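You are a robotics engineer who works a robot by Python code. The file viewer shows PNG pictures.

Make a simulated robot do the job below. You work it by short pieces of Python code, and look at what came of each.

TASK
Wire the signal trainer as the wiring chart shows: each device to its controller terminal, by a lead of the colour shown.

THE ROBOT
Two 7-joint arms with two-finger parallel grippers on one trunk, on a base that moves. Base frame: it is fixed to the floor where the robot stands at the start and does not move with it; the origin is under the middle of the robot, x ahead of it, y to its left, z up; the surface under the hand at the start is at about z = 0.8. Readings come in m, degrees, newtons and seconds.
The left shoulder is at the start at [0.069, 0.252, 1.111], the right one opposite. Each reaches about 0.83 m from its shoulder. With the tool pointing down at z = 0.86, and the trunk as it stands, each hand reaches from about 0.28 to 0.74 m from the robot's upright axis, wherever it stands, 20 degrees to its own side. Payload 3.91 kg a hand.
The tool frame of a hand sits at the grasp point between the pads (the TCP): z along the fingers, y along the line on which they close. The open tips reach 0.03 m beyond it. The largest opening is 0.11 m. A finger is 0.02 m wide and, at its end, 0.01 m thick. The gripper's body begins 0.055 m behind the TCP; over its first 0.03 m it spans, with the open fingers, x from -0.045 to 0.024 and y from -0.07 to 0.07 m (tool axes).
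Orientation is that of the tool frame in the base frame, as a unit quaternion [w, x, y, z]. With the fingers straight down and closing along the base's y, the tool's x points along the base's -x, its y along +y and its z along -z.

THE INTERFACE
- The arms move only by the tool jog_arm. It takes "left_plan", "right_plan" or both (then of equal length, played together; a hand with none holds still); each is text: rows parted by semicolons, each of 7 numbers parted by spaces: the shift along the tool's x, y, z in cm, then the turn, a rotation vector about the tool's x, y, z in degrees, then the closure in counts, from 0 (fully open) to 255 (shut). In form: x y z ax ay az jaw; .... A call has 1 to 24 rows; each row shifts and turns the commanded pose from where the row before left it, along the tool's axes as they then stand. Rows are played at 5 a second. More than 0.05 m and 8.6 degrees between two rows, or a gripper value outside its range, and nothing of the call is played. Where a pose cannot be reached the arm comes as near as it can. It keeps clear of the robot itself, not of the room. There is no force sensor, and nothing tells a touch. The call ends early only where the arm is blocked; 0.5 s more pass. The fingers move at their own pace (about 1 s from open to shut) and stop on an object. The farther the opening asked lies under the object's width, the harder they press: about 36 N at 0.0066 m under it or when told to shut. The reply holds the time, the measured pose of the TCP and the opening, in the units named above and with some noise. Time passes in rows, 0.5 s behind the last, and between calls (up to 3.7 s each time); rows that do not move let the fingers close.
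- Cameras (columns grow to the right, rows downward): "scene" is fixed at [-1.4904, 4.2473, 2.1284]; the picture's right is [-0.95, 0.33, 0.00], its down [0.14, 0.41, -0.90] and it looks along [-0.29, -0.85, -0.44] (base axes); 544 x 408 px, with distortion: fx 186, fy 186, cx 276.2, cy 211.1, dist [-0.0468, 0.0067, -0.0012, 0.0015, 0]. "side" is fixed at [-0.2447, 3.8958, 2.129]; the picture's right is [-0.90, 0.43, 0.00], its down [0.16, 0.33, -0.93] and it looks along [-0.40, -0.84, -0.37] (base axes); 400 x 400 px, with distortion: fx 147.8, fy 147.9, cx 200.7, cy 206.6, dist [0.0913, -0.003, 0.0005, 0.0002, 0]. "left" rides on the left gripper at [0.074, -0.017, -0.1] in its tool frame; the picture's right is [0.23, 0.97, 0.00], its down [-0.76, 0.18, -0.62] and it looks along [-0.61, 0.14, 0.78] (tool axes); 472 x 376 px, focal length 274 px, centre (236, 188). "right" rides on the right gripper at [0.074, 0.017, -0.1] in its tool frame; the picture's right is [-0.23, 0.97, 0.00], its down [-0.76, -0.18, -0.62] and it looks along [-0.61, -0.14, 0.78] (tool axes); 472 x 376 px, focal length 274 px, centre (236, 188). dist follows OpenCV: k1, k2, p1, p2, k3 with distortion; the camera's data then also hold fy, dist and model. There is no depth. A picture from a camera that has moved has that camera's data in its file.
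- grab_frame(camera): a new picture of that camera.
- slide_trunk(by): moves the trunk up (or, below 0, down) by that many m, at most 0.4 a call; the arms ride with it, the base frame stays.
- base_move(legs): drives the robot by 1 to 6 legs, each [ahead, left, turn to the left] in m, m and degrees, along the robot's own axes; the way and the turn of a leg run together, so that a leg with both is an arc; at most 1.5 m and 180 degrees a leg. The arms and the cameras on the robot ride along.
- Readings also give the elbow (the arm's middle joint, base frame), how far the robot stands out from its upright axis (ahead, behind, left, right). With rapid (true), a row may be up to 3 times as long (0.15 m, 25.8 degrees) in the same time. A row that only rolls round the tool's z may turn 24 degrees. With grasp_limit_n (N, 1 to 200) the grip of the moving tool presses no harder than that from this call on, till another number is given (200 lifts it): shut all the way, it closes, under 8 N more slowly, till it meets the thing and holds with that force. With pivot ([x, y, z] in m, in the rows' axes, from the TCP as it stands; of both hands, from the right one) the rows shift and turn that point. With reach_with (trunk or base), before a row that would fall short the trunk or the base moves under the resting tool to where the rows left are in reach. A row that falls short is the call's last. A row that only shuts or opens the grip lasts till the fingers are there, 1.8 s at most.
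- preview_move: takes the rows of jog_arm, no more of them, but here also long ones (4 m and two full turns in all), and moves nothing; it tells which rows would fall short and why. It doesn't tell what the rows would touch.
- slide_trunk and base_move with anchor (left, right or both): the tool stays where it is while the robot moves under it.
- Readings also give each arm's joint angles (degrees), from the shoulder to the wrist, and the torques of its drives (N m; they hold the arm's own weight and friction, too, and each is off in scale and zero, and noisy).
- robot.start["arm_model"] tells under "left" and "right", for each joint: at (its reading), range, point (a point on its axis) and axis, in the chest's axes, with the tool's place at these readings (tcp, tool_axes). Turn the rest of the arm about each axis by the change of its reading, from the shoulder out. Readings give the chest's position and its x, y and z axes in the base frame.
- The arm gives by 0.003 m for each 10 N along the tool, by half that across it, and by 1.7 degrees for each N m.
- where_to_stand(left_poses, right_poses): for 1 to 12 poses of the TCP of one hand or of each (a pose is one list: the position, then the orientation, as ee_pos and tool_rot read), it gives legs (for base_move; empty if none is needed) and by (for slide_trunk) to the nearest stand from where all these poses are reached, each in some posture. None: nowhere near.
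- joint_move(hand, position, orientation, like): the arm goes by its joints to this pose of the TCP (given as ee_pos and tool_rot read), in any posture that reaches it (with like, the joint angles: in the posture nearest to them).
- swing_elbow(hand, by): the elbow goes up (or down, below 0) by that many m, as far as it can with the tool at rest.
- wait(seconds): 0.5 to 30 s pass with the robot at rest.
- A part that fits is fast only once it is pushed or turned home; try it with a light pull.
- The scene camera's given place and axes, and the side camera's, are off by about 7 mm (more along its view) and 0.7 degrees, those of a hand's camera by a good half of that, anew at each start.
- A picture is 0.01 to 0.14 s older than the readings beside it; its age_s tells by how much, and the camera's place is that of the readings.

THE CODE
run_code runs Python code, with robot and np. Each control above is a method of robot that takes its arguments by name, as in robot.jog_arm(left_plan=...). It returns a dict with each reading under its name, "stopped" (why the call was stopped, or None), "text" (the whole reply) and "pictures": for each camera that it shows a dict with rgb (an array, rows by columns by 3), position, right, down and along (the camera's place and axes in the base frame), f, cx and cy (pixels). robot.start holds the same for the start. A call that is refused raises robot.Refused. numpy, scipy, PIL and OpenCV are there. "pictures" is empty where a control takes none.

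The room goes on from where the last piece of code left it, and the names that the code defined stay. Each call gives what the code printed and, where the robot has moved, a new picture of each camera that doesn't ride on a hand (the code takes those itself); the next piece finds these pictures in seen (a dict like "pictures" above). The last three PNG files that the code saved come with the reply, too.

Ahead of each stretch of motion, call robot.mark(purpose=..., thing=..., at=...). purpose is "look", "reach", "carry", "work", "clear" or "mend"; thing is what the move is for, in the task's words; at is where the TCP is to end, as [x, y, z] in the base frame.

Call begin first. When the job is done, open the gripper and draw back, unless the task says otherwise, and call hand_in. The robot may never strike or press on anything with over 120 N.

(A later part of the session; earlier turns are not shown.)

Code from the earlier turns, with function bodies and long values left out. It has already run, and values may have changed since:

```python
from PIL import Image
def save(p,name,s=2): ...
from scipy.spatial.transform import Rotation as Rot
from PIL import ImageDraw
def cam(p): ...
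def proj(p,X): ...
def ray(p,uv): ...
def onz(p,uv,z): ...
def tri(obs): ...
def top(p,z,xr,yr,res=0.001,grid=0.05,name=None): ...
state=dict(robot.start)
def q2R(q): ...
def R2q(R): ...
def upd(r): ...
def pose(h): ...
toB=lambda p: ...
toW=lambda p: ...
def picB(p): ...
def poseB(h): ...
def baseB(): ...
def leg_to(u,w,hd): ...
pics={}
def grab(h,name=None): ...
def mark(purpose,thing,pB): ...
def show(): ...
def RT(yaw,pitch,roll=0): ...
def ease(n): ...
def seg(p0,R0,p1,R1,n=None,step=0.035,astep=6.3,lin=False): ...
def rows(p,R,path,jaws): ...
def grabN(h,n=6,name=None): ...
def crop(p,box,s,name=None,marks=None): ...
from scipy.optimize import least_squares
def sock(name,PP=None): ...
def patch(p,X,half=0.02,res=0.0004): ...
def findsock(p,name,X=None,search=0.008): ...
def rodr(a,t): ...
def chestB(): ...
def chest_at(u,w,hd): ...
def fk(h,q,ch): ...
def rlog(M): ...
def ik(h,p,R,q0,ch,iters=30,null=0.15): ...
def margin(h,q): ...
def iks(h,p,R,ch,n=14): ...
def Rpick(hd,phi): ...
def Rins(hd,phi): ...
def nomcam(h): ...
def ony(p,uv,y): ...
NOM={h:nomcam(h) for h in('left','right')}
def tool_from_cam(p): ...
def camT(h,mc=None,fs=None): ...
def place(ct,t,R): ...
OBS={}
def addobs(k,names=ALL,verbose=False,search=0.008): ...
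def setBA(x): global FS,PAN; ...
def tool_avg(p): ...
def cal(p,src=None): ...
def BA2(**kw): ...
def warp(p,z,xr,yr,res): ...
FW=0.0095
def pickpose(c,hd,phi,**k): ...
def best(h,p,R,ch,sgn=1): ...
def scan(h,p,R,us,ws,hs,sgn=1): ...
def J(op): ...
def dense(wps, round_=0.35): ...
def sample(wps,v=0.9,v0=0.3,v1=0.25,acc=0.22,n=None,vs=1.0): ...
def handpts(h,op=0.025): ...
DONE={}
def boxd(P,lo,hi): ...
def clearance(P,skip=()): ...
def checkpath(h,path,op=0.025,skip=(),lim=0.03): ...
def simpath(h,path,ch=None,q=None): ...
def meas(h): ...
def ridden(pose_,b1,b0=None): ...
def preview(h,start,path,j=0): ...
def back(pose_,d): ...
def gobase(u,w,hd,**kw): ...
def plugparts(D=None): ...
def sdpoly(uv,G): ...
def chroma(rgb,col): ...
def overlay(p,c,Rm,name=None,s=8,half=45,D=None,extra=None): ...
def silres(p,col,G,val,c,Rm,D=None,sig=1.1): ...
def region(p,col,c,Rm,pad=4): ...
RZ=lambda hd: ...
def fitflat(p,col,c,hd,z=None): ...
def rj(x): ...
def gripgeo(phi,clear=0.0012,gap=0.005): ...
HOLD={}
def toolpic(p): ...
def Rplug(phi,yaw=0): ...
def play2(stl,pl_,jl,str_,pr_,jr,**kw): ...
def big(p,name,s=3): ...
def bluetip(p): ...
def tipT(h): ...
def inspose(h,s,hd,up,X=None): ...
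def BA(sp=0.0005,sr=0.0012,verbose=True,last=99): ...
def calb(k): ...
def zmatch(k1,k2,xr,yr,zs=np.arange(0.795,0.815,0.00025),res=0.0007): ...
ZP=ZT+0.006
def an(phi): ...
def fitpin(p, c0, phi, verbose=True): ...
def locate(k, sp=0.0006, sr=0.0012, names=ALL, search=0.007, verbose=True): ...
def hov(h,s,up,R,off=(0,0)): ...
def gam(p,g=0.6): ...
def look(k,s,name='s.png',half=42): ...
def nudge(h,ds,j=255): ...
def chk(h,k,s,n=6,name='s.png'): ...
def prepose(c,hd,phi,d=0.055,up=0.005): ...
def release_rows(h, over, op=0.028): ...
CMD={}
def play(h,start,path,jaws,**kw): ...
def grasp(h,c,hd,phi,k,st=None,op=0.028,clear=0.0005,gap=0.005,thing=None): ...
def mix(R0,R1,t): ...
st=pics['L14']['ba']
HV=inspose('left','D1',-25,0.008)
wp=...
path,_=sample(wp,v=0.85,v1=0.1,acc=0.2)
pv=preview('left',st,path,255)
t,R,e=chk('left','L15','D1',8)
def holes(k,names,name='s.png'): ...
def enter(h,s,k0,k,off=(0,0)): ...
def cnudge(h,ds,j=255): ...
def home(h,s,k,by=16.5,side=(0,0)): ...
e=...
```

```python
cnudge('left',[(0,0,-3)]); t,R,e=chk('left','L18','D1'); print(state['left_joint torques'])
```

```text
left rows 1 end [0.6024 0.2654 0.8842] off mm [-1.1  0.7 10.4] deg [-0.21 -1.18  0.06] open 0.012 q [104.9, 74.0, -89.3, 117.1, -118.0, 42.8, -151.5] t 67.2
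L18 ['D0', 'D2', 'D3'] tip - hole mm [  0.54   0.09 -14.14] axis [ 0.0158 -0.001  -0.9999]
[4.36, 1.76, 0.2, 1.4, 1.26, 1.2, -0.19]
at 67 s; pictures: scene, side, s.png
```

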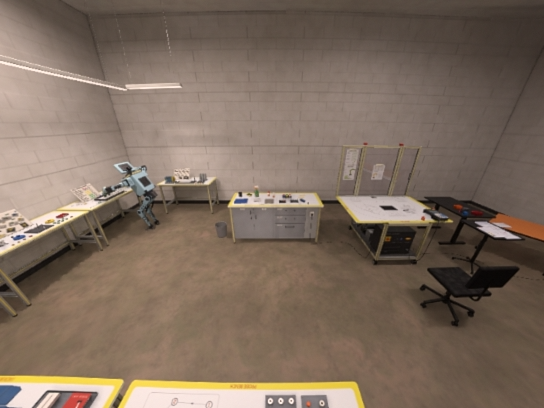

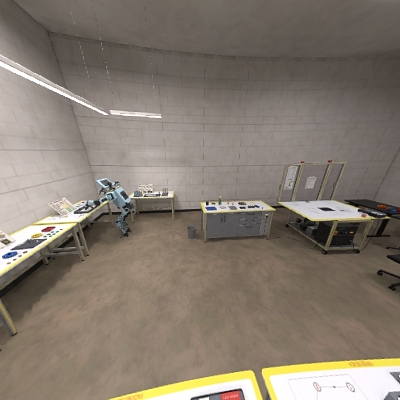

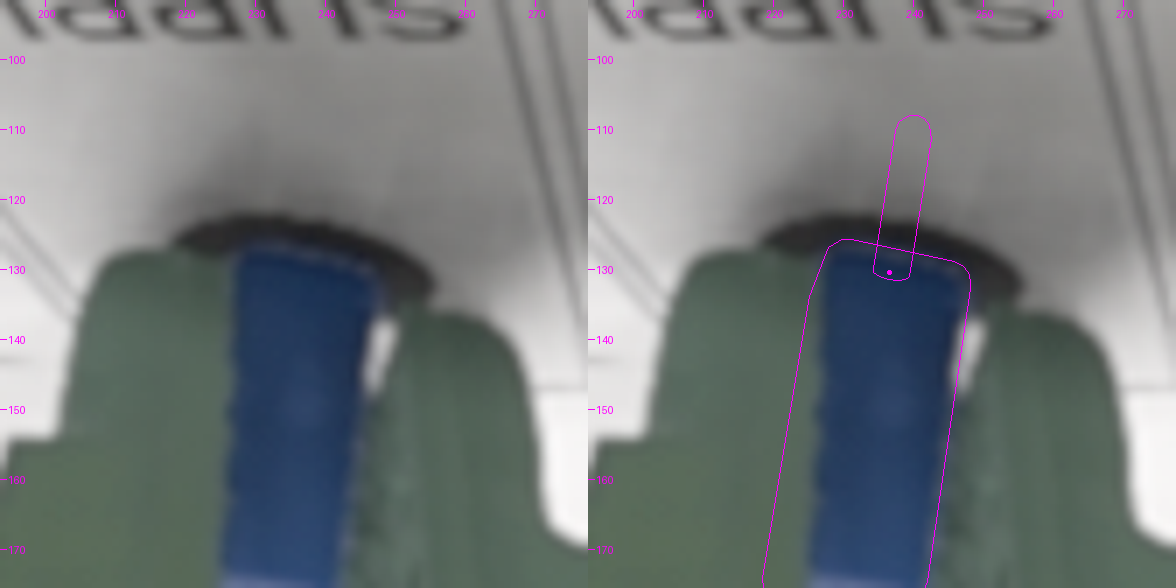

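```python
DONE['D1']='blue'
ct=camT('left')
def onx(p,uv,x): c,d=ray(p,uv); return c+d*(x-c[0])/d[0]
for uv in[(92/3,620/3),(1312/3,810/3),(0,715/3),(1416/3,965/3)]: print(onz(ct,uv,-0.055),onx(ct,uv,0.024),onx(ct,uv,0.015))
# plug poses from the pictures so far
for k,col,c,hd in[('L1','green',(0.62,0.445),-85),('L1','green',(0.582,0.44),-85),('L1','yellow',(0.868,0.14),-90),('L7','yellow',(0.85,0.465),-165),('L7','yellow',(0.84,0.5),-165)]:
    print(k,col,fitflat(calb(k),col,c,hd))
top(calb('L7'),ZP,(0.75,1.15),(0.35,0.75),res=0.0006,grid=0.02,name='s.png')
ws=[-0.06,0.05,0.15,0.25,0.35,0.45]
for nm,c,hd,phi in[('Y4',(0.845,0.48),-165,40),('G4',(0.6,0.44),-85,40),('Y3',(0.868,0.138),-90,48)]:
    print(nm); scan('left',*pickpose([*c,ZP],hd,phi),[0.07,0.15,0.25,0.3],ws,[0])
print('Y4 phi55'); scan('left',*pickpose([0.845,0.48,ZP],-165,55),[0.15,0.25,0.3],ws,[0,-20])
```

```text
[ 0.0218 -0.0548 -0.055 ] [ 0.024  -0.0533 -0.057 ] [ 0.015  -0.0594 -0.049 ]
[ 0.0216  0.0571 -0.055 ] [ 0.024   0.0538 -0.0571] [ 0.015   0.0662 -0.0491]
[ 0.0077 -0.0652 -0.055 ] [ 0.024  -0.0539 -0.0665] [ 0.015  -0.0602 -0.0601]
[-0.0037  0.0918 -0.055 ] [ 0.024   0.0539 -0.0717] [ 0.015   0.0662 -0.0663]
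L1 green (array([0.6194, 0.45  , 0.8063]), np.float64(-84.30990296841043), np.float64(0.13340667674461193))
L1 green (array([0.5815, 0.4463, 0.8063]), np.float64(-83.83544940094264), np.float64(0.13102929000967653))
L1 yellow (array([0.8715, 0.1418, 0.8063]), np.float64(-88.23547962187627), np.float64(0.08551637321552512))
L7 yellow (array([0.8573, 0.4646, 0.8063]), np.float64(-156.90815470417425), np.float64(0.1664282257955249))
L7 yellow (array([0.8411, 0.4992, 0.8063]), np.float64(-156.18053766825088), np.float64(0.16478677912798798))
Y4
      w: -0.06  0.05  0.15  0.25  0.35  0.45
   0 0.07     -     -     -     -     -     -
   0 0.15     -     -     -     -     -     -
   0 0.25     -     -     -     -     -     -
   0 0.30     -     -     -     -     -     -
G4
      w: -0.06  0.05  0.15  0.25  0.35  0.45
   0 0.07    20    43    57    51    48    50
   0 0.15    33    50    41    32    29    32
   0 0.25    41    38    23    14    10    13
   0 0.30    44    31    16     6     2     5
Y3
      w: -0.06  0.05  0.15  0.25  0.35  0.45
   0 0.07     -     -     -     -     -     -
   0 0.15     -     -     -     -     -     -
   0 0.25    49    52    41    25     -     -
   0 0.30    56    54    48    33    14     -
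Y4 phi55
      w: -0.06  0.05  0.15  0.25  0.35  0.45
   0 0.15     -     -     -     -     -     -
   0 0.25     -     -     -     -     -     -
   0 0.30     -     -     9    13    15    11
 -20 0.15     -     -     -     -     -     -
 -20 0.25     -     1    11    16    19    20
 -20 0.30     -    11    15    20    23    26
at 67 s; pictures: s.png
```

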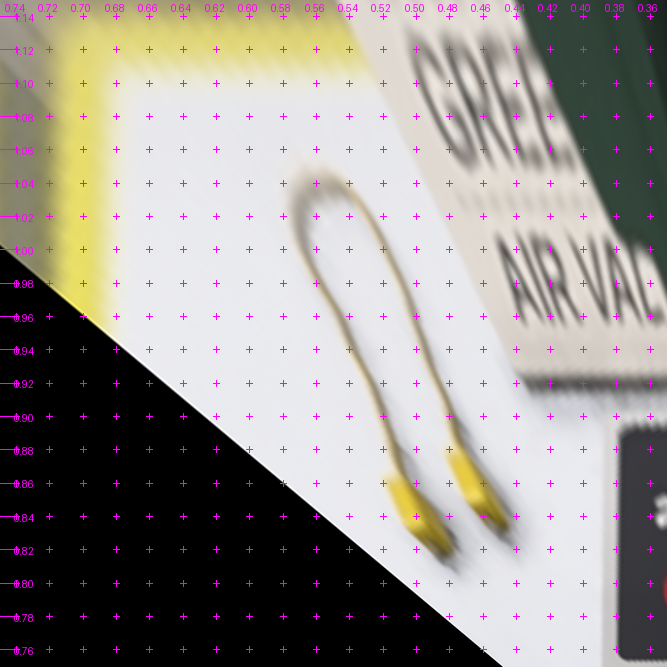

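```python
def handpts(h,op=0.025):
    pts={}
    pts['finger']=[(x,y*(op/2+t),z) for x in(-FW,FW) for y in(-1,1) for z,t in((0.03,0),(0.03,0.004),(0.015,0.011),(-0.02,0.018),(-0.055,0.02))]
    pts['body']=[(x,y,z) for x in(-0.045,-0.01,0.024) for y in np.linspace(-0.056,0.056,8) for z in(-0.055,-0.085)]
    pts['wrist']=[(0.05*np.cos(a),0.056*np.sin(a),z) for a in np.linspace(0,6.28,10) for z in(-0.12,-0.16,-0.2,-0.23)]
    c=NOM[h]; pts['cam']=[c['position']+a*0.021*c['right']+b*0.021*c['down']+d*c['along'] for a in(-1,1) for b in(-1,1) for d in(0.003,-0.023)]
    return {k:np.array(v) for k,v in pts.items()}
def release_rows(h,op=0.028,d=0.045,up=0.012):
    st=CMD[h]; t,R=meas(h); e=(np.array([st[0][0],st[0][1],t[2]-0.0005]),st[1]); b=back(e,d); b=(b[0]+[0,0,up],b[1])
    return st,[e,e],[255,J(op)],e,b
def insnom(s,hd,phi,up=0.008):
    b,a=gripgeo(phi,clear=0.0005); R=Rins(hd,phi); return sock(s)+[0,0,up]-R.apply(b+a*0.028),R
for bb in([0.066,-0.059,0],[0.08,0.06,0],[0.12,0.06,0]):
    ch=chest_at(*bb); o=[]
    for P in[pickpose([0.5815,0.446,ZP],-84,40),prepose([0.5815,0.446,ZP],-84,40),insnom('D4',-20,40),pickpose([0.61,0.45,ZP],0,40),pickpose([0.61,0.45,ZP],40,40),insnom('C7',-25,40)]:
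        r_=best('left',*P,ch); o.append(None if r_ is None else (int(r_[0]),r_[1].round().astype(int).tolist()))
    print(bb); [print('   ',z) for z in o]
```

```text
[0.066, -0.059, 0]
    (25, [99, 63, -91, 42, -34, 89, -115])
    (11, [102, 59, -85, 27, -41, 102, -118])
    (20, [112, 53, -93, 123, -133, 62, -119])
    (19, [60, 86, -58, 106, -144, 24, 55])
    (5, [99, 74, -95, 111, -159, 69, 101])
    (41, [121, 24, -103, 93, -123, 51, -121])
[0.08, 0.06, 0]
    (48, [97, 71, -90, 78, -38, 67, -99])
    (40, [103, 74, -90, 74, -38, 75, -99])
    (24, [118, 33, -100, 120, -136, 69, -102])
    (5, [48, 76, -43, 122, -159, 47, 64])
    (6, [110, 60, -110, 120, -157, 87, 115])
    (28, [120, 6, -102, 81, -123, 56, -115])
[0.12, 0.06, 0]
    (51, [96, 78, -91, 87, -39, 63, -99])
    (43, [102, 81, -91, 84, -38, 72, -99])
    (16, [118, 33, -101, 128, -138, 74, -96])
    (7, [14, 62, -3, 129, -156, 53, 46])
    (3, [107, 64, -110, 128, -160, 91, 117])
    (30, [121, 8, -103, 91, -127, 60, -108])
at 67 s; pictures: none, as the robot has not moved
```

```python
def letgo(h,thing,op=0.028):
    st,pre,pj,e,b=release_rows(h,op); mark('clear',thing,b[0]); play(h,st,pre,pj); return e,b
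def fly(h,wp,j,purpose=None,thing=None,at=None,go=True,skip=(),op=0.028,**k):
    path,_=sample(wp,**k); pv=preview(h,wp[0],path,j if np.isscalar(j) else j[-1])
    print(len(path),'rows;',checkpath(h,path[1:],op,skip),';',simpath(h,path)[1],';',pv)
    if go:
        assert pv.startswith('every'); mark(purpose,thing,path[-1][0] if at is None else at); play(h,wp[0],path,j)
    return path
_,_,_,e,b=release_rows('left'); c=[0.5815,0.446,ZP]; PG=prepose(c,-84,40,d=0.05)
wp=[e,b,(np.array([0.56,0.40,1.0]),mix(b[1],PG[1],0.45)),(PG[0]+[0,0,0.05],PG[1]),PG]
path=fly('left',wp,J(0.028),go=False,v0=0.2); assert preview('left',e,path).startswith('every')
e,b=letgo('left','blue lead, second plug'); wp[0]=e
fly('left',wp,J(0.028),'reach','green lead, first plug',pickpose(c,-84,40)[0],v0=0.2)
a=grabN('left',8,'L19'); locate('L19'); big(a,'l.png',2); big(grabN('right',3,'R19'),'r.png',3)
c,hd,e_=fitflat(calb('L19') if 'ba' in a else cal(a),'green',c,-84); print(c,hd,e_); overlay(calb('L19'),c,RZ(hd),'s.png',s=6,half=45)
```

```text
23 rows; finger-plugs 9mm@0 ; err 0.000 margin 13 jump 9 elbowz 1.05 q [101, 58, -86, 25, -40, 102, -118] ; every row is in reach
left rows 2 end [0.6019 0.2641 0.884 ] off mm [-1.6 -0.6  0.3] deg [-0.07 -0.14  0.02] open 0.0277 q [105.1, 73.9, -89.1, 117.3, -117.0, 43.9, -151.9] t 68.0
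23 rows; finger-plugs 9mm@0 ; err 0.000 margin 14 jump 9 elbowz 1.05 q [101, 59, -86, 27, -40, 101, -118] ; every row is in reach
left rows 23 end [0.5762 0.5049 0.865 ] off mm [ 0.8  0.8 -0.2] deg [ 0.18 -0.17 -0.44] open 0.0277 q [102.8, 58.8, -89.1, 27.0, -38.3, 101.0, -118.4] t 73.1
no sockets seen
[0.5817 0.4424 0.8063] -83.7458866401047 0.0777807512828944
at 73 s; pictures: scene, side, l.png, r.png, s.png
```

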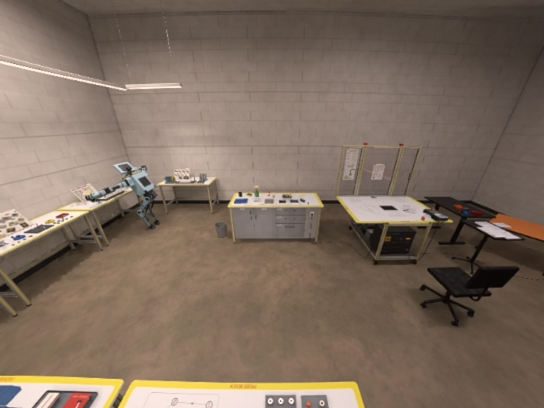

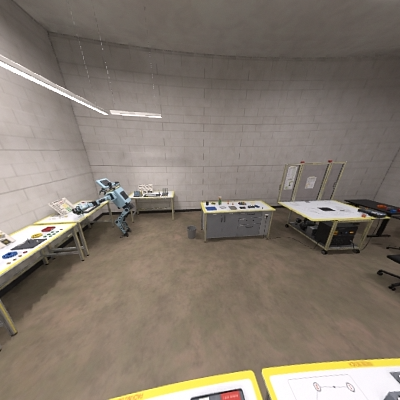

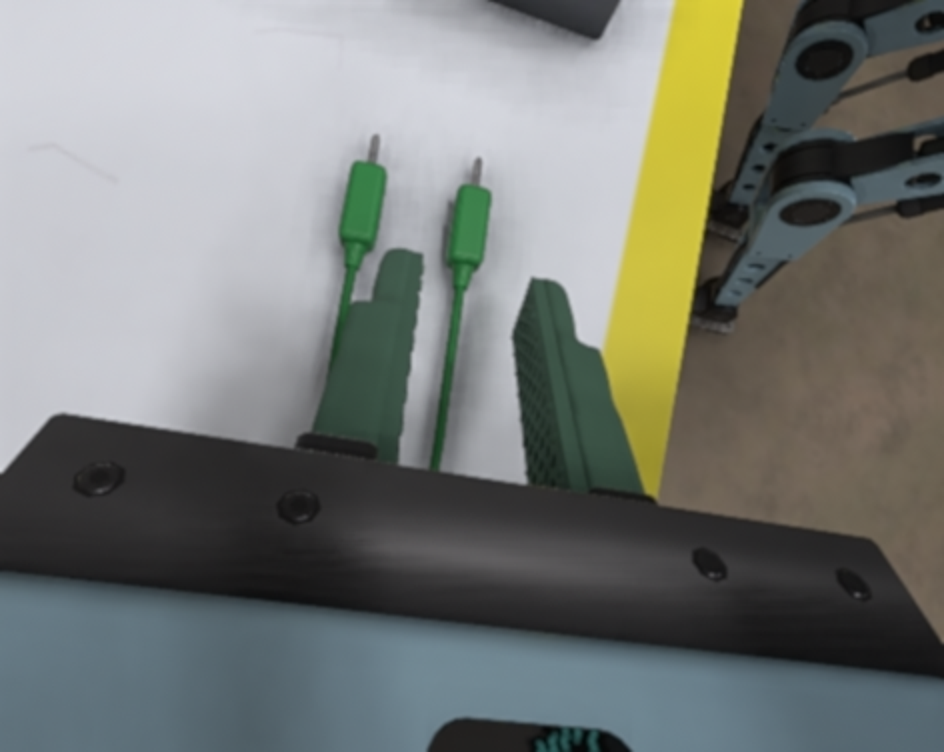

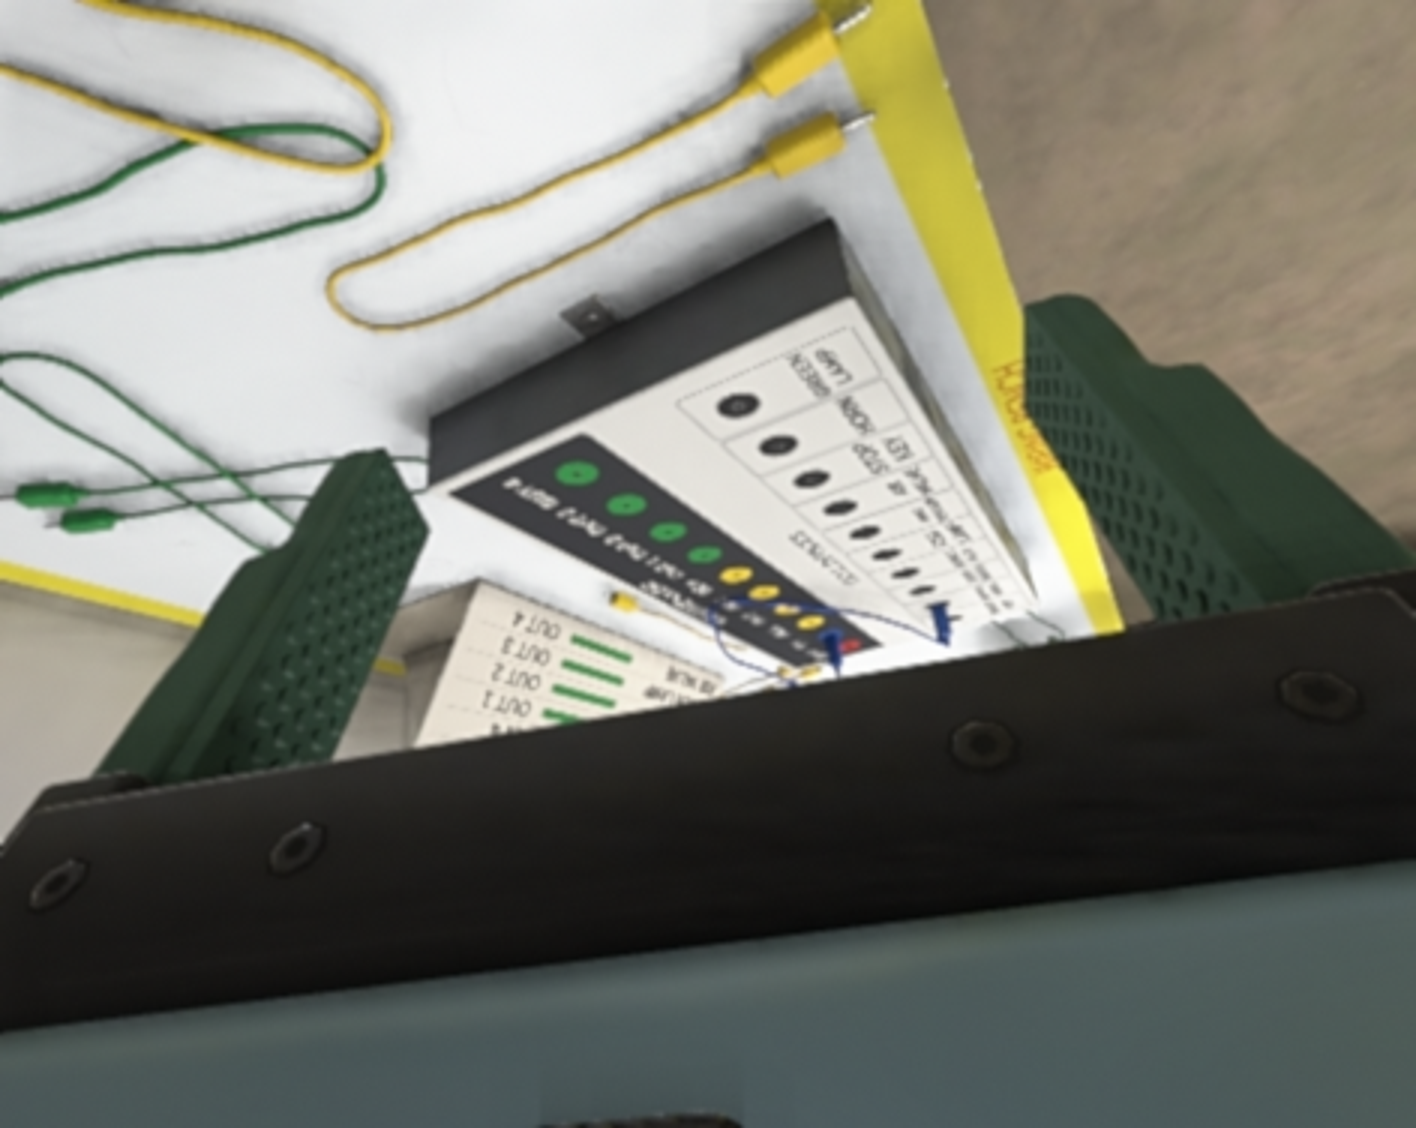

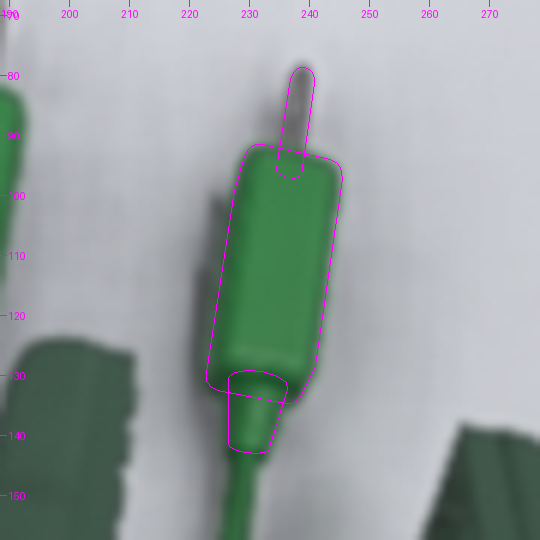

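```python
ZT=0.8008; ZP=ZT+0.006
c,hd,e_=fitflat(calb('L19'),'green',c,hd)
grasp('left',c,hd,40,'L20')
overlay(gam(toolpic(pics['L20']),0.8),HOLD['left']['c0'],Rplug(40),'r.png',s=5,half=55)
assert 0.0108<state['left_opening']<0.0128
st=meas('left'); HV=inspose('left','D4',-15,0.008)
wp=[st,(st[0]+[0,0.0,0.07],st[1]),(np.array([0.545,0.33,0.97]),mix(st[1],HV[1],0.6)),(HV[0]+[-0.015,0.02,0.05],HV[1]),HV]
fly('left',wp,255,'carry','green lead to RED LAMP',op=0.012,v1=0.1,acc=0.2)
t,R,e=chk('left','L21','D4',8); big(pics['L21'],'l.png',2)
```

```text
finger-bench 0mm@4
left rows 7 end [0.5799 0.4625 0.8281] off mm [ 0.4 -0.1  0.3] deg [-0.27 -0.15  0.31] open 0.0119 q [97.4, 63.2, -87.6, 43.6, -36.0, 88.6, -113.5] t 74.8
by readings a 19.84 n -21.43 y 0.50; nominal a 20.09 n -21.06
pin fit: shift [-1.   -0.33] rms 0.24 a 18.84 n -21.24 y -0.33
23 rows; finger-panel 26mm@21 ; err 0.000 margin 16 jump 8 elbowz 1.05 q [109, 52, -90, 124, -135, 67, -114] ; every row is in reach
left rows 23 end [0.6    0.1193 0.904 ] off mm [-1.9 -1.6 -0.9] deg [-0.07  0.35  0.1 ] open 0.0119 q [109.1, 51.5, -90.7, 123.7, -135.5, 66.9, -113.8] t 79.8
L21 ['D2', 'D3', 'D4', 'D5', 'D6', 'D7'] tip - hole mm [-1.4 -1.7  7.3] axis [-0.0059 -0.0017 -1.    ]
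at 80 s; pictures: scene, side, r.png, s.png, l.png
```

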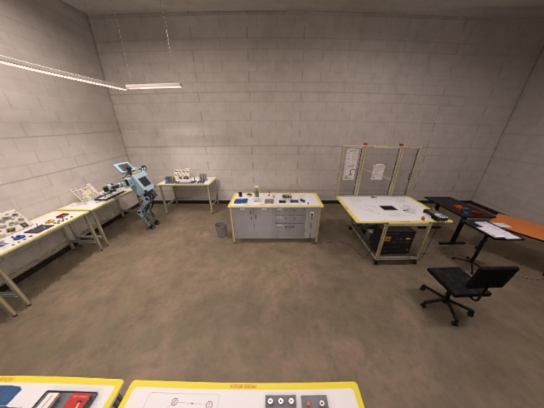

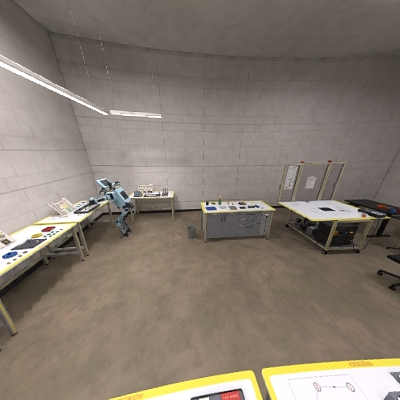

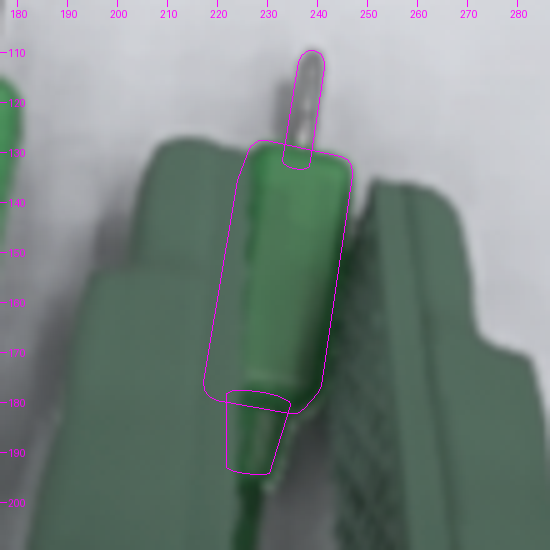

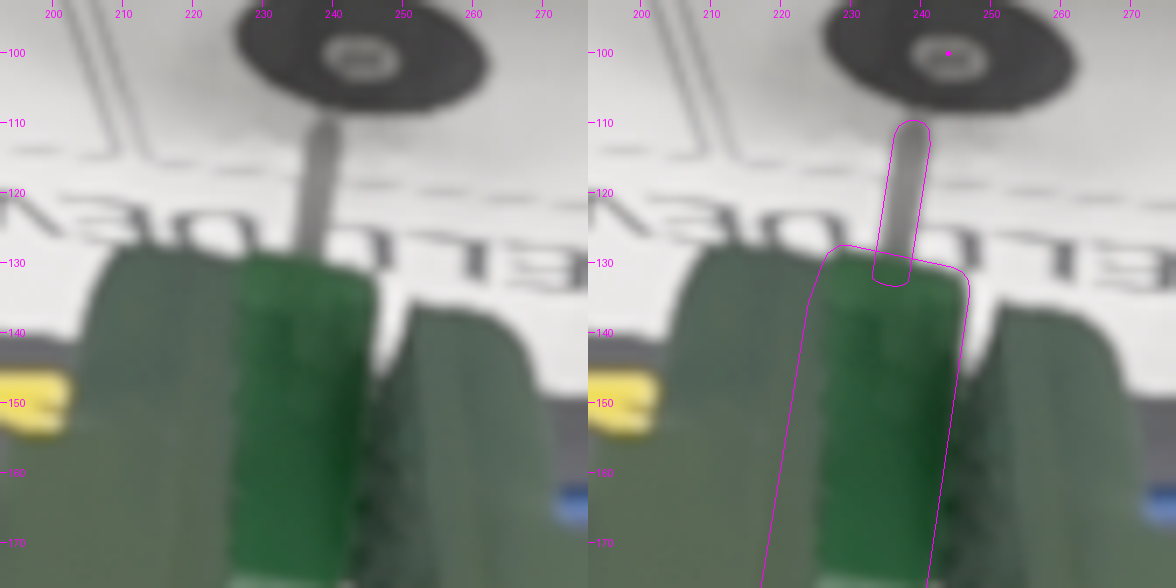

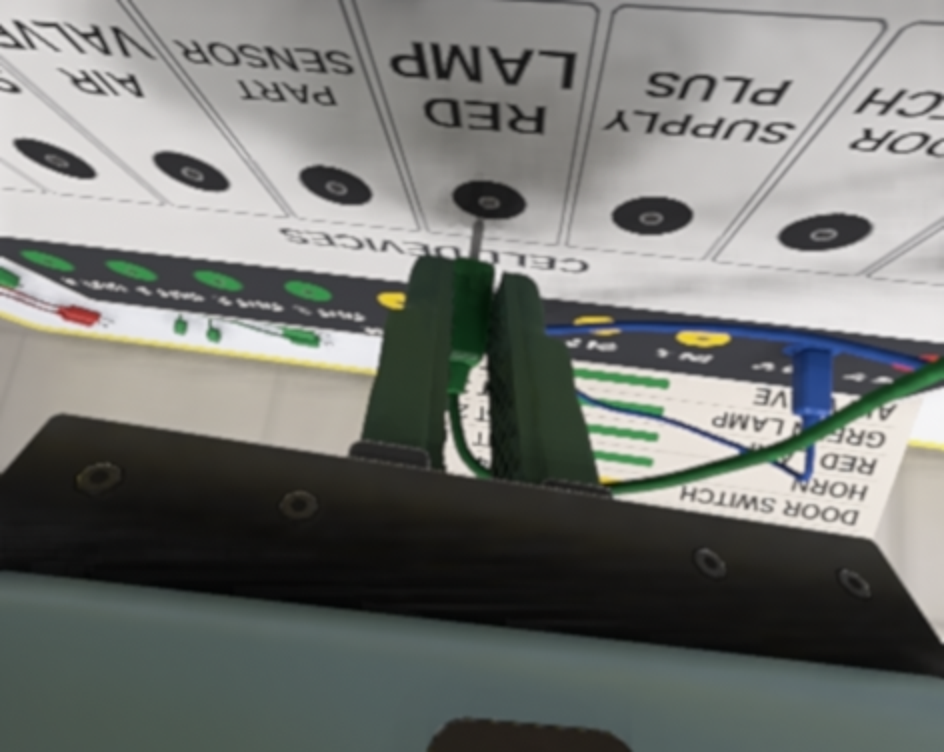

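```python
def insert(h,s,k0,thing,bias=0.0003):
    t,R=pics[k0]['ba']; off=-R.apply(HOLD[h]['n'])[:2]*bias
    mark('work',thing,hov(h,s,-0.014,R)[0])
    e=enter(h,s,k0,k0+'a',off)
    if e[2]<-2.3: e=home(h,s,k0+'b',20); return e
    print('NOT ENTERED')
insert('left','D4','L21','green lead into RED LAMP')
```

```text
left rows 5 end [0.6016 0.1218 0.8938] off mm [-0.8  0.9  1.8] deg [-0.12 -0.11 -0.21] open 0.0119 q [107.7, 51.8, -91.2, 123.1, -136.9, 65.4, -113.9] t 81.3
L21a ['D2', 'D3', 'D4', 'D5', 'D6'] tip - hole mm [-0.21  0.16 -3.41] axis [-0.0039 -0.0049 -1.    ]
left rows 4 end [0.6023 0.1212 0.8827] off mm [-0.1  0.3 10.7] deg [ 0.01 -1.2  -0.28] open 0.0119 q [105.9, 51.6, -91.6, 122.8, -140.3, 64.6, -113.1] t 82.4
L21b ['D2', 'D3', 'D5', 'D6'] tip - hole mm [ -0.12   0.   -13.3 ] axis [ 0.015  -0.0015 -0.9999]
at 82 s; pictures: scene, side, l.png, s.png
```

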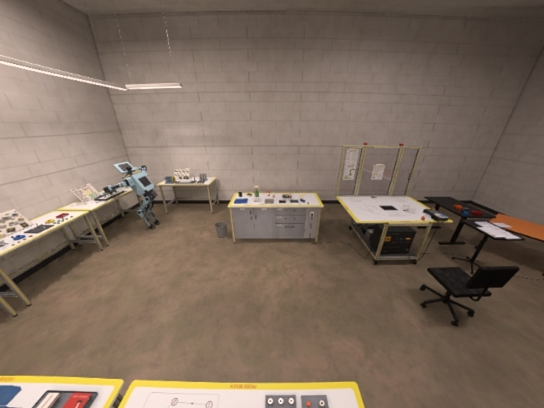

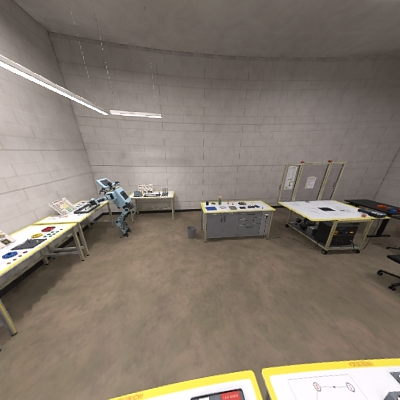

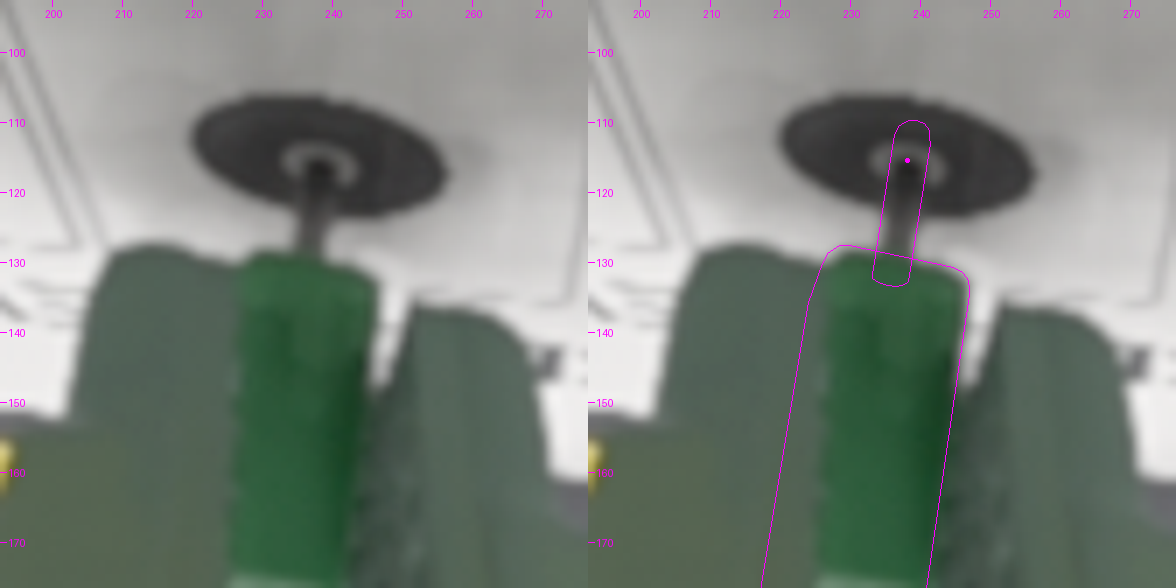

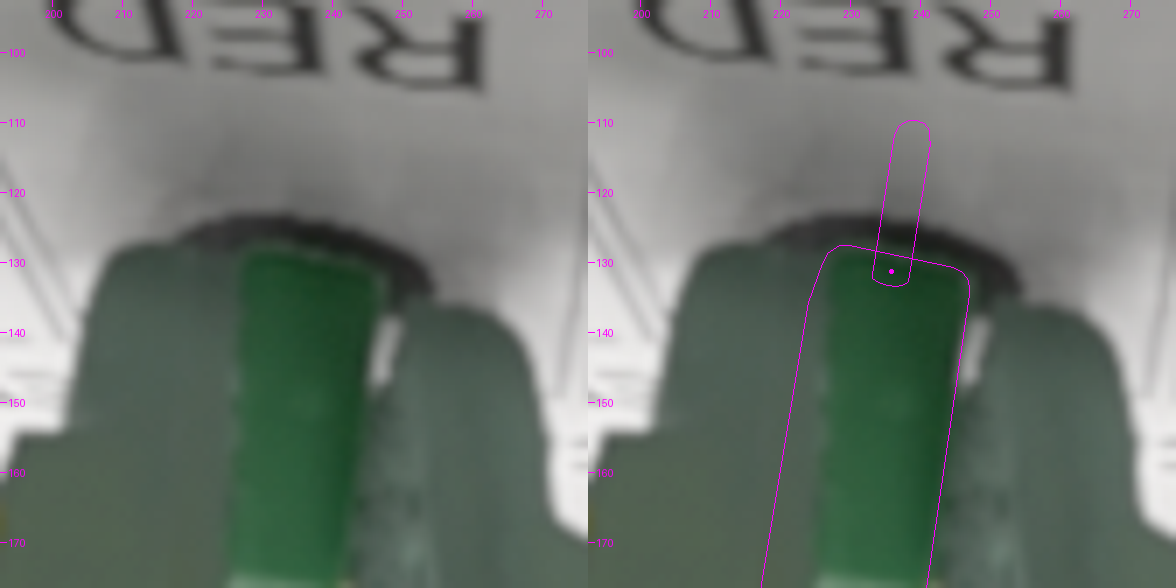

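```python
DONE['D4']='green'
e,b=letgo('left','green lead, first plug')
W1=(np.array([0.55,0.44,1.0]),RT(-55,5))
fly('left',[e,b,(np.array([0.55,0.22,1.0]),mix(b[1],W1[1],0.4)),W1],J(0.028),'reach','green lead, second plug',v0=0.2)
a=grabN('left',6,'L22'); locate('L22'); big(a,'l.png',2); top(calb('L22'),ZP,(0.45,0.85),(0.1,0.65),res=0.0006,grid=0.02,name='s.png')
```

```text
left rows 2 end [0.6029 0.1221 0.8827] off mm [0.5 1.3 0.5] deg [ 0.53 -0.24 -0.31] open 0.0279 q [106.4, 51.4, -91.6, 122.4, -138.8, 65.2, -113.9] t 83.2
12 rows; finger-panel 29mm@0, finger-plugs 7mm@0 ; err 0.144 margin 0 jump 34 elbowz 1.07 q [170, 70, -142, 118, -95, 78, -172] ; left hand would fall short: row 7, 8, 9, 10, 11, 12 (row 7: joint 7 at its end (1 is at the shoulder); short by 0.008 m and 1.0 degrees; another posture of the arm reaches the last pose; with reach_with the robot looks for a place from which the rows are in reach)
Traceback (most recent call last):
  File "code43", line 5, in <module>
    fly('left',[e,b,(np.array([0.55,0.22,1.0]),mix(b[1],W1[1],0.4)),W1],J(0.028),'reach','green lead, second plug',v0=0.2)
    ~~~^^^^^^^^^^^^^^^^^^^^^^^^^^^^^^^^^^^^^^^^^^^^^^^^^^^^^^^^^^^^^^^^^^^^^^^^^^^^^^^^^^^^^^^^^^^^^^^^^^^^^^^^^^^^^^^^^^^
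  File "code40", line 8, in fly
    assert pv.startswith('every'); mark(purpose,thing,path[-1][0] if at is None else at); play(h,wp[0],path,j)
           ~~~~~~~~~~~~~^^^^^^^^^
AssertionError
at 83 s; pictures: scene, side
```

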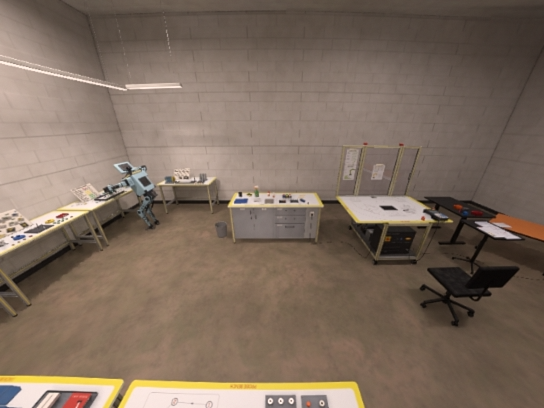

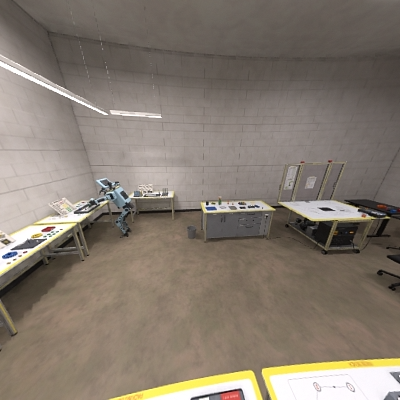

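```python
W1=(np.array([0.57,0.43,1.0]),RT(85,-5))
fly('left',[e,b,(np.array([0.56,0.22,1.0]),mix(b[1],W1[1],0.35)),W1],J(0.028),'reach','green lead, second plug',v0=0.2)
a=grabN('left',6,'L22'); locate('L22'); big(a,'l.png',2); top(calb('L22'),ZP,(0.45,0.85),(0.25,0.75),res=0.0006,grid=0.02,name='s.png')
```

```text
18 rows; finger-panel 29mm@0, finger-plugs 7mm@0 ; err 0.000 margin 14 jump 6 elbowz 1.07 q [126, 71, -86, 85, -83, 100, -79] ; every row is in reach
left rows 18 end [0.5705 0.4306 1.0024] off mm [0.5 0.6 2.4] deg [ 0.2  -0.15 -0.09] open 0.0279 q [120.9, 70.4, -78.8, 85.6, -85.5, 102.1, -78.9] t 87.1
no sockets seen
at 87 s; pictures: scene, side, l.png, s.png
```

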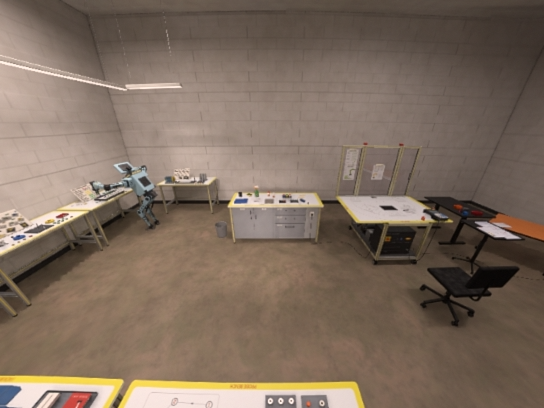

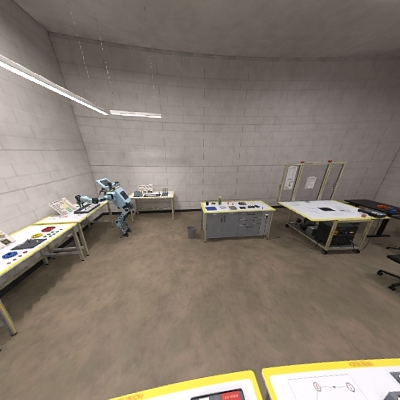

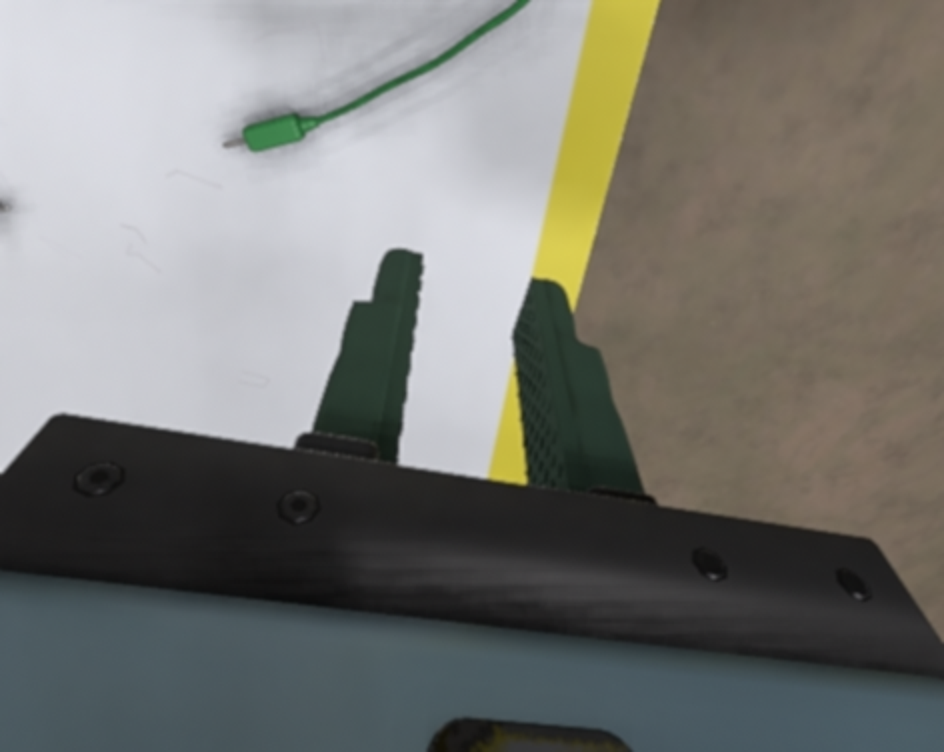

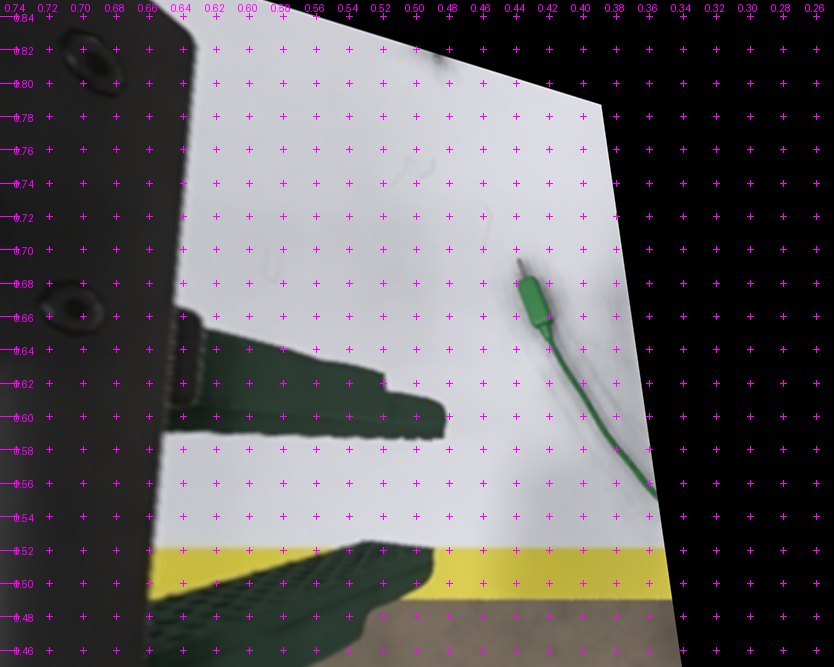

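```python
c,hd,e_=fitflat(calb('L22'),'green',(0.669,0.429),21); print(c,hd,e_)
st=meas('left')
for dh,phi in[(0,40),(-7,40),(0,46),(-7,44)]:
    G=pickpose(c,hd+dh,phi); PG=prepose(c,hd+dh,phi,d=0.045)
    print(dh,phi,end=' '); fly('left',[st,(PG[0]+[0,0.005,0.06],PG[1]),PG,G],J(0.028),go=False)
```

```text
[0.6685 0.4293 0.8068] 21.43724656722565 0.06440633470975168
0 40 21 rows; finger-bench 1mm@19, body-panel -2mm@18, body-bench 29mm@19, wrist-panel 26mm@19 ; err 0.000 margin 8 jump 13 elbowz 1.05 q [93, 72, -86, 102, -156, 51, 81] ; every row is in reach
-7 40 20 rows; finger-bench 1mm@18, body-panel 4mm@18, body-bench 29mm@18 ; err 0.000 margin 11 jump 14 elbowz 1.06 q [92, 74, -86, 102, -153, 43, 74] ; every row is in reach
0 46 21 rows; finger-bench 1mm@19, body-panel -1mm@18 ; err 0.000 margin 14 jump 11 elbowz 1.06 q [97, 71, -87, 100, -145, 52, 73] ; every row is in reach
-7 44 20 rows; finger-bench 1mm@18, body-panel 8mm@18 ; err 0.000 margin 14 jump 13 elbowz 1.06 q [95, 73, -87, 100, -145, 44, 68] ; every row is in reach
at 87 s; pictures: scene, side
```

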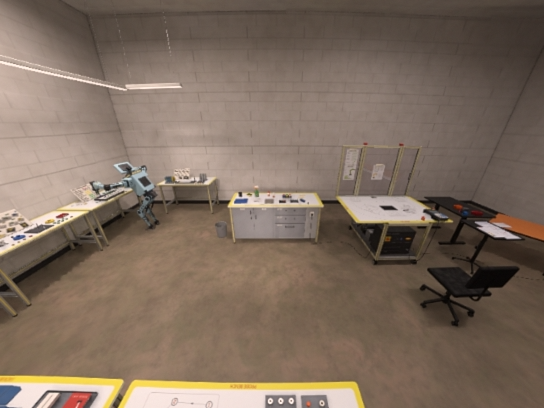

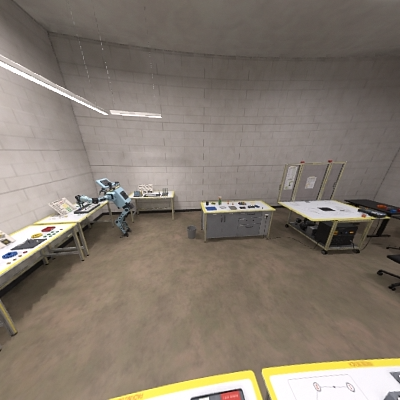

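```python
G=pickpose(c,hd-12,44); PG=prepose(c,hd-12,44,d=0.045)
fly('left',[st,(PG[0]+[0,0.005,0.06],PG[1]),PG],J(0.028),'reach','green lead, second plug',G[0])
a=grabN('left',8,'L23'); big(a,'l.png',2)
c3,hd3,e_=fitflat(cal(a),'green',c,hd); print(c3,hd3,e_); overlay(cal(a),c3,RZ(hd3),'s.png',s=7,half=45)
```

```text
18 rows; body-panel 24mm@16 ; err 0.000 margin 14 jump 14 elbowz 1.08 q [98, 81, -86, 109, -139, 43, 61] ; every row is in reach
left rows 18 end [0.6183 0.4203 0.8634] off mm [ 0.6 -0.6 -2.5] deg [ 0.07 -0.2   0.1 ] open 0.0279 q [91.6, 80.6, -81.4, 108.7, -141.1, 43.1, 61.2] t 91.1
[0.6682 0.4284 0.8068] 20.947689431551222 0.09103834341563294
at 91 s; pictures: scene, side, l.png, s.png
```

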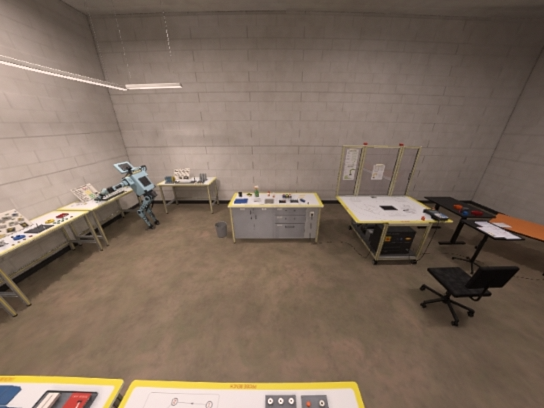

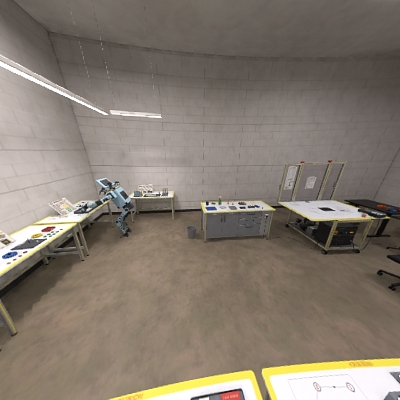

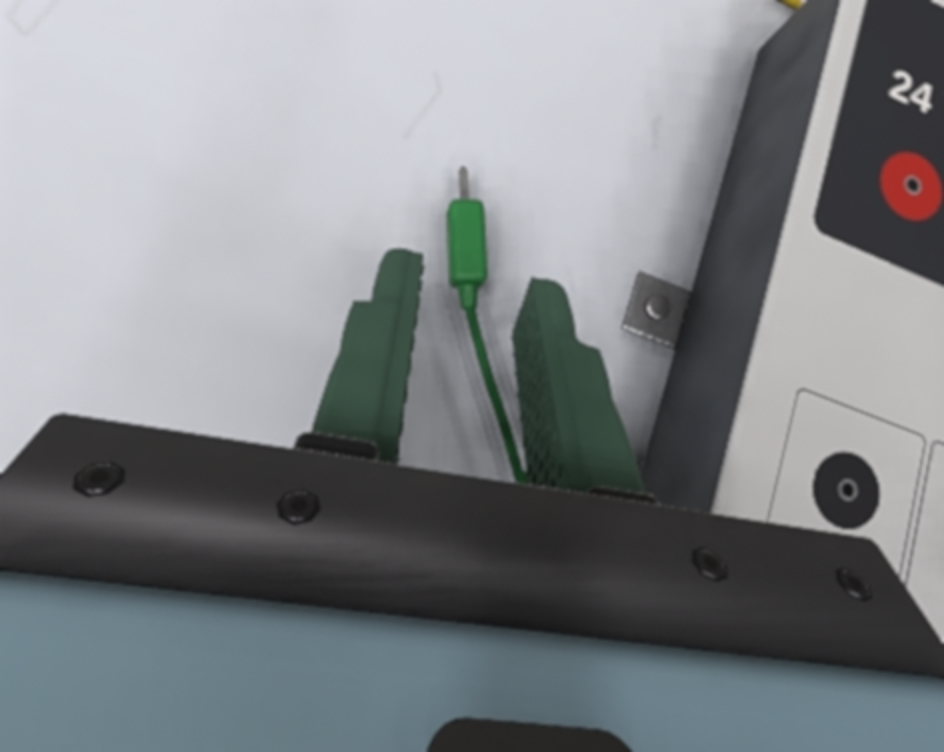

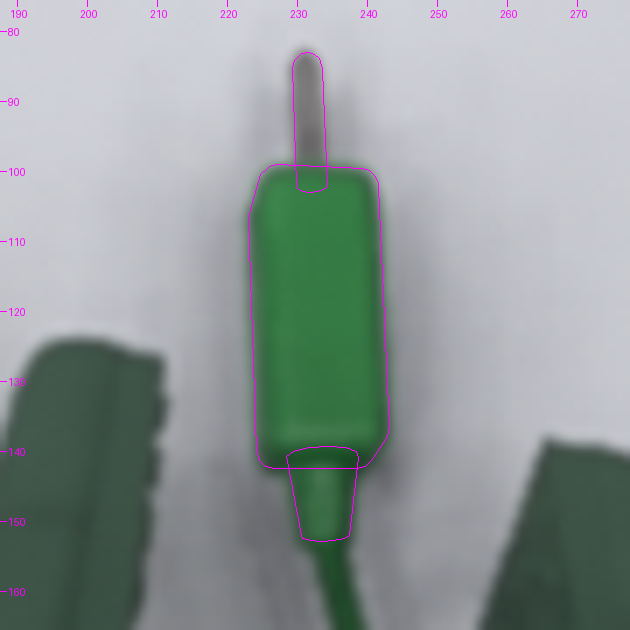

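```python
def est(h,K=0.4):
    t,R=meas(h); p,Rc=CMD[h]; return p+K*(t-p),mix(Rc,R,K)
def view(h,k,n=8,K=0.4):
    # picture with the best pose for it: readings, last command and any sockets in sight
    p=grabN(h,n,k); t,R=tool_avg(p)
    if K<1: t,R=CMD[h][0]+K*(t-CMD[h][0]),mix(CMD[h][1],R,K)
    addobs(k,search=0.007); o=OBS[k]; p['ba']=(t,R)
    if o:
        ct=camT(h); X=np.array([sock(s) for s in o]); UV=np.array(list(o.values()))
        f=lambda d:np.r_[(proj(place(ct,t+d[:3],Rot.from_rotvec(d[3:])*R),X)-UV).ravel()/0.15,d[:3]/0.0007,d[3:]/0.0015]
        d=least_squares(f,np.zeros(6),x_scale=0.001,loss='soft_l1',f_scale=2.5).x; p['ba']=(t+d[:3],Rot.from_rotvec(d[3:])*R); print(k,list(o),(d*1000).round(1))
    return calb(k)
st=locate('L23'); c3,hd3,e_=fitflat(calb('L23'),'green',c,hd)
grasp('left',c3,hd3-11,44,'L24',st=st,gap=0.006)
overlay(gam(toolpic(pics['L24']),0.8),HOLD['left']['c0'],Rplug(44),'r.png',s=5,half=55)
st=est('left'); HV=inspose('left','C7',-20,0.008)
wp=[st,(st[0]+[-0.01,0.005,0.09],st[1]),(np.array([0.60,0.36,1.04]),RT(120,-20)),(np.array([0.62,0.15,1.06]),RT(40,15)),(HV[0]+[-0.01,0.01,0.06],HV[1]),HV]
fly('left',wp,255,go=False,op=0.012,v1=0.1,acc=0.2);
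```

```text
L23 ['D0', 'C0'] corr [-0.18 -0.24  0.63 -0.29 -0.39 -0.28] px [-0.02  0.02  0.03 -0.02]
body-panel 12mm@4, finger-bench 0mm@4
left rows 7 end [0.648  0.4256 0.83  ] off mm [-0.4  0.9  1. ] deg [0.13 0.17 0.09] open 0.0121 q [89.4, 74.2, -81.5, 99.4, -142.5, 40.2, 60.9] t 92.8
by readings a 20.48 n -23.10 y 1.07; nominal a 20.18 n -22.17
pin fit: shift [0.72 0.16] rms 0.16 a 21.20 n -22.64 y 0.16
35 rows; body-panel 30mm@0, finger-panel 29mm@33 ; err 0.000 margin 16 jump 14 elbowz 1.07 q [118, 24, -102, 95, -133, 55, -111] ; every row is in reach
at 93 s; pictures: scene, side, s.png, r.png
```

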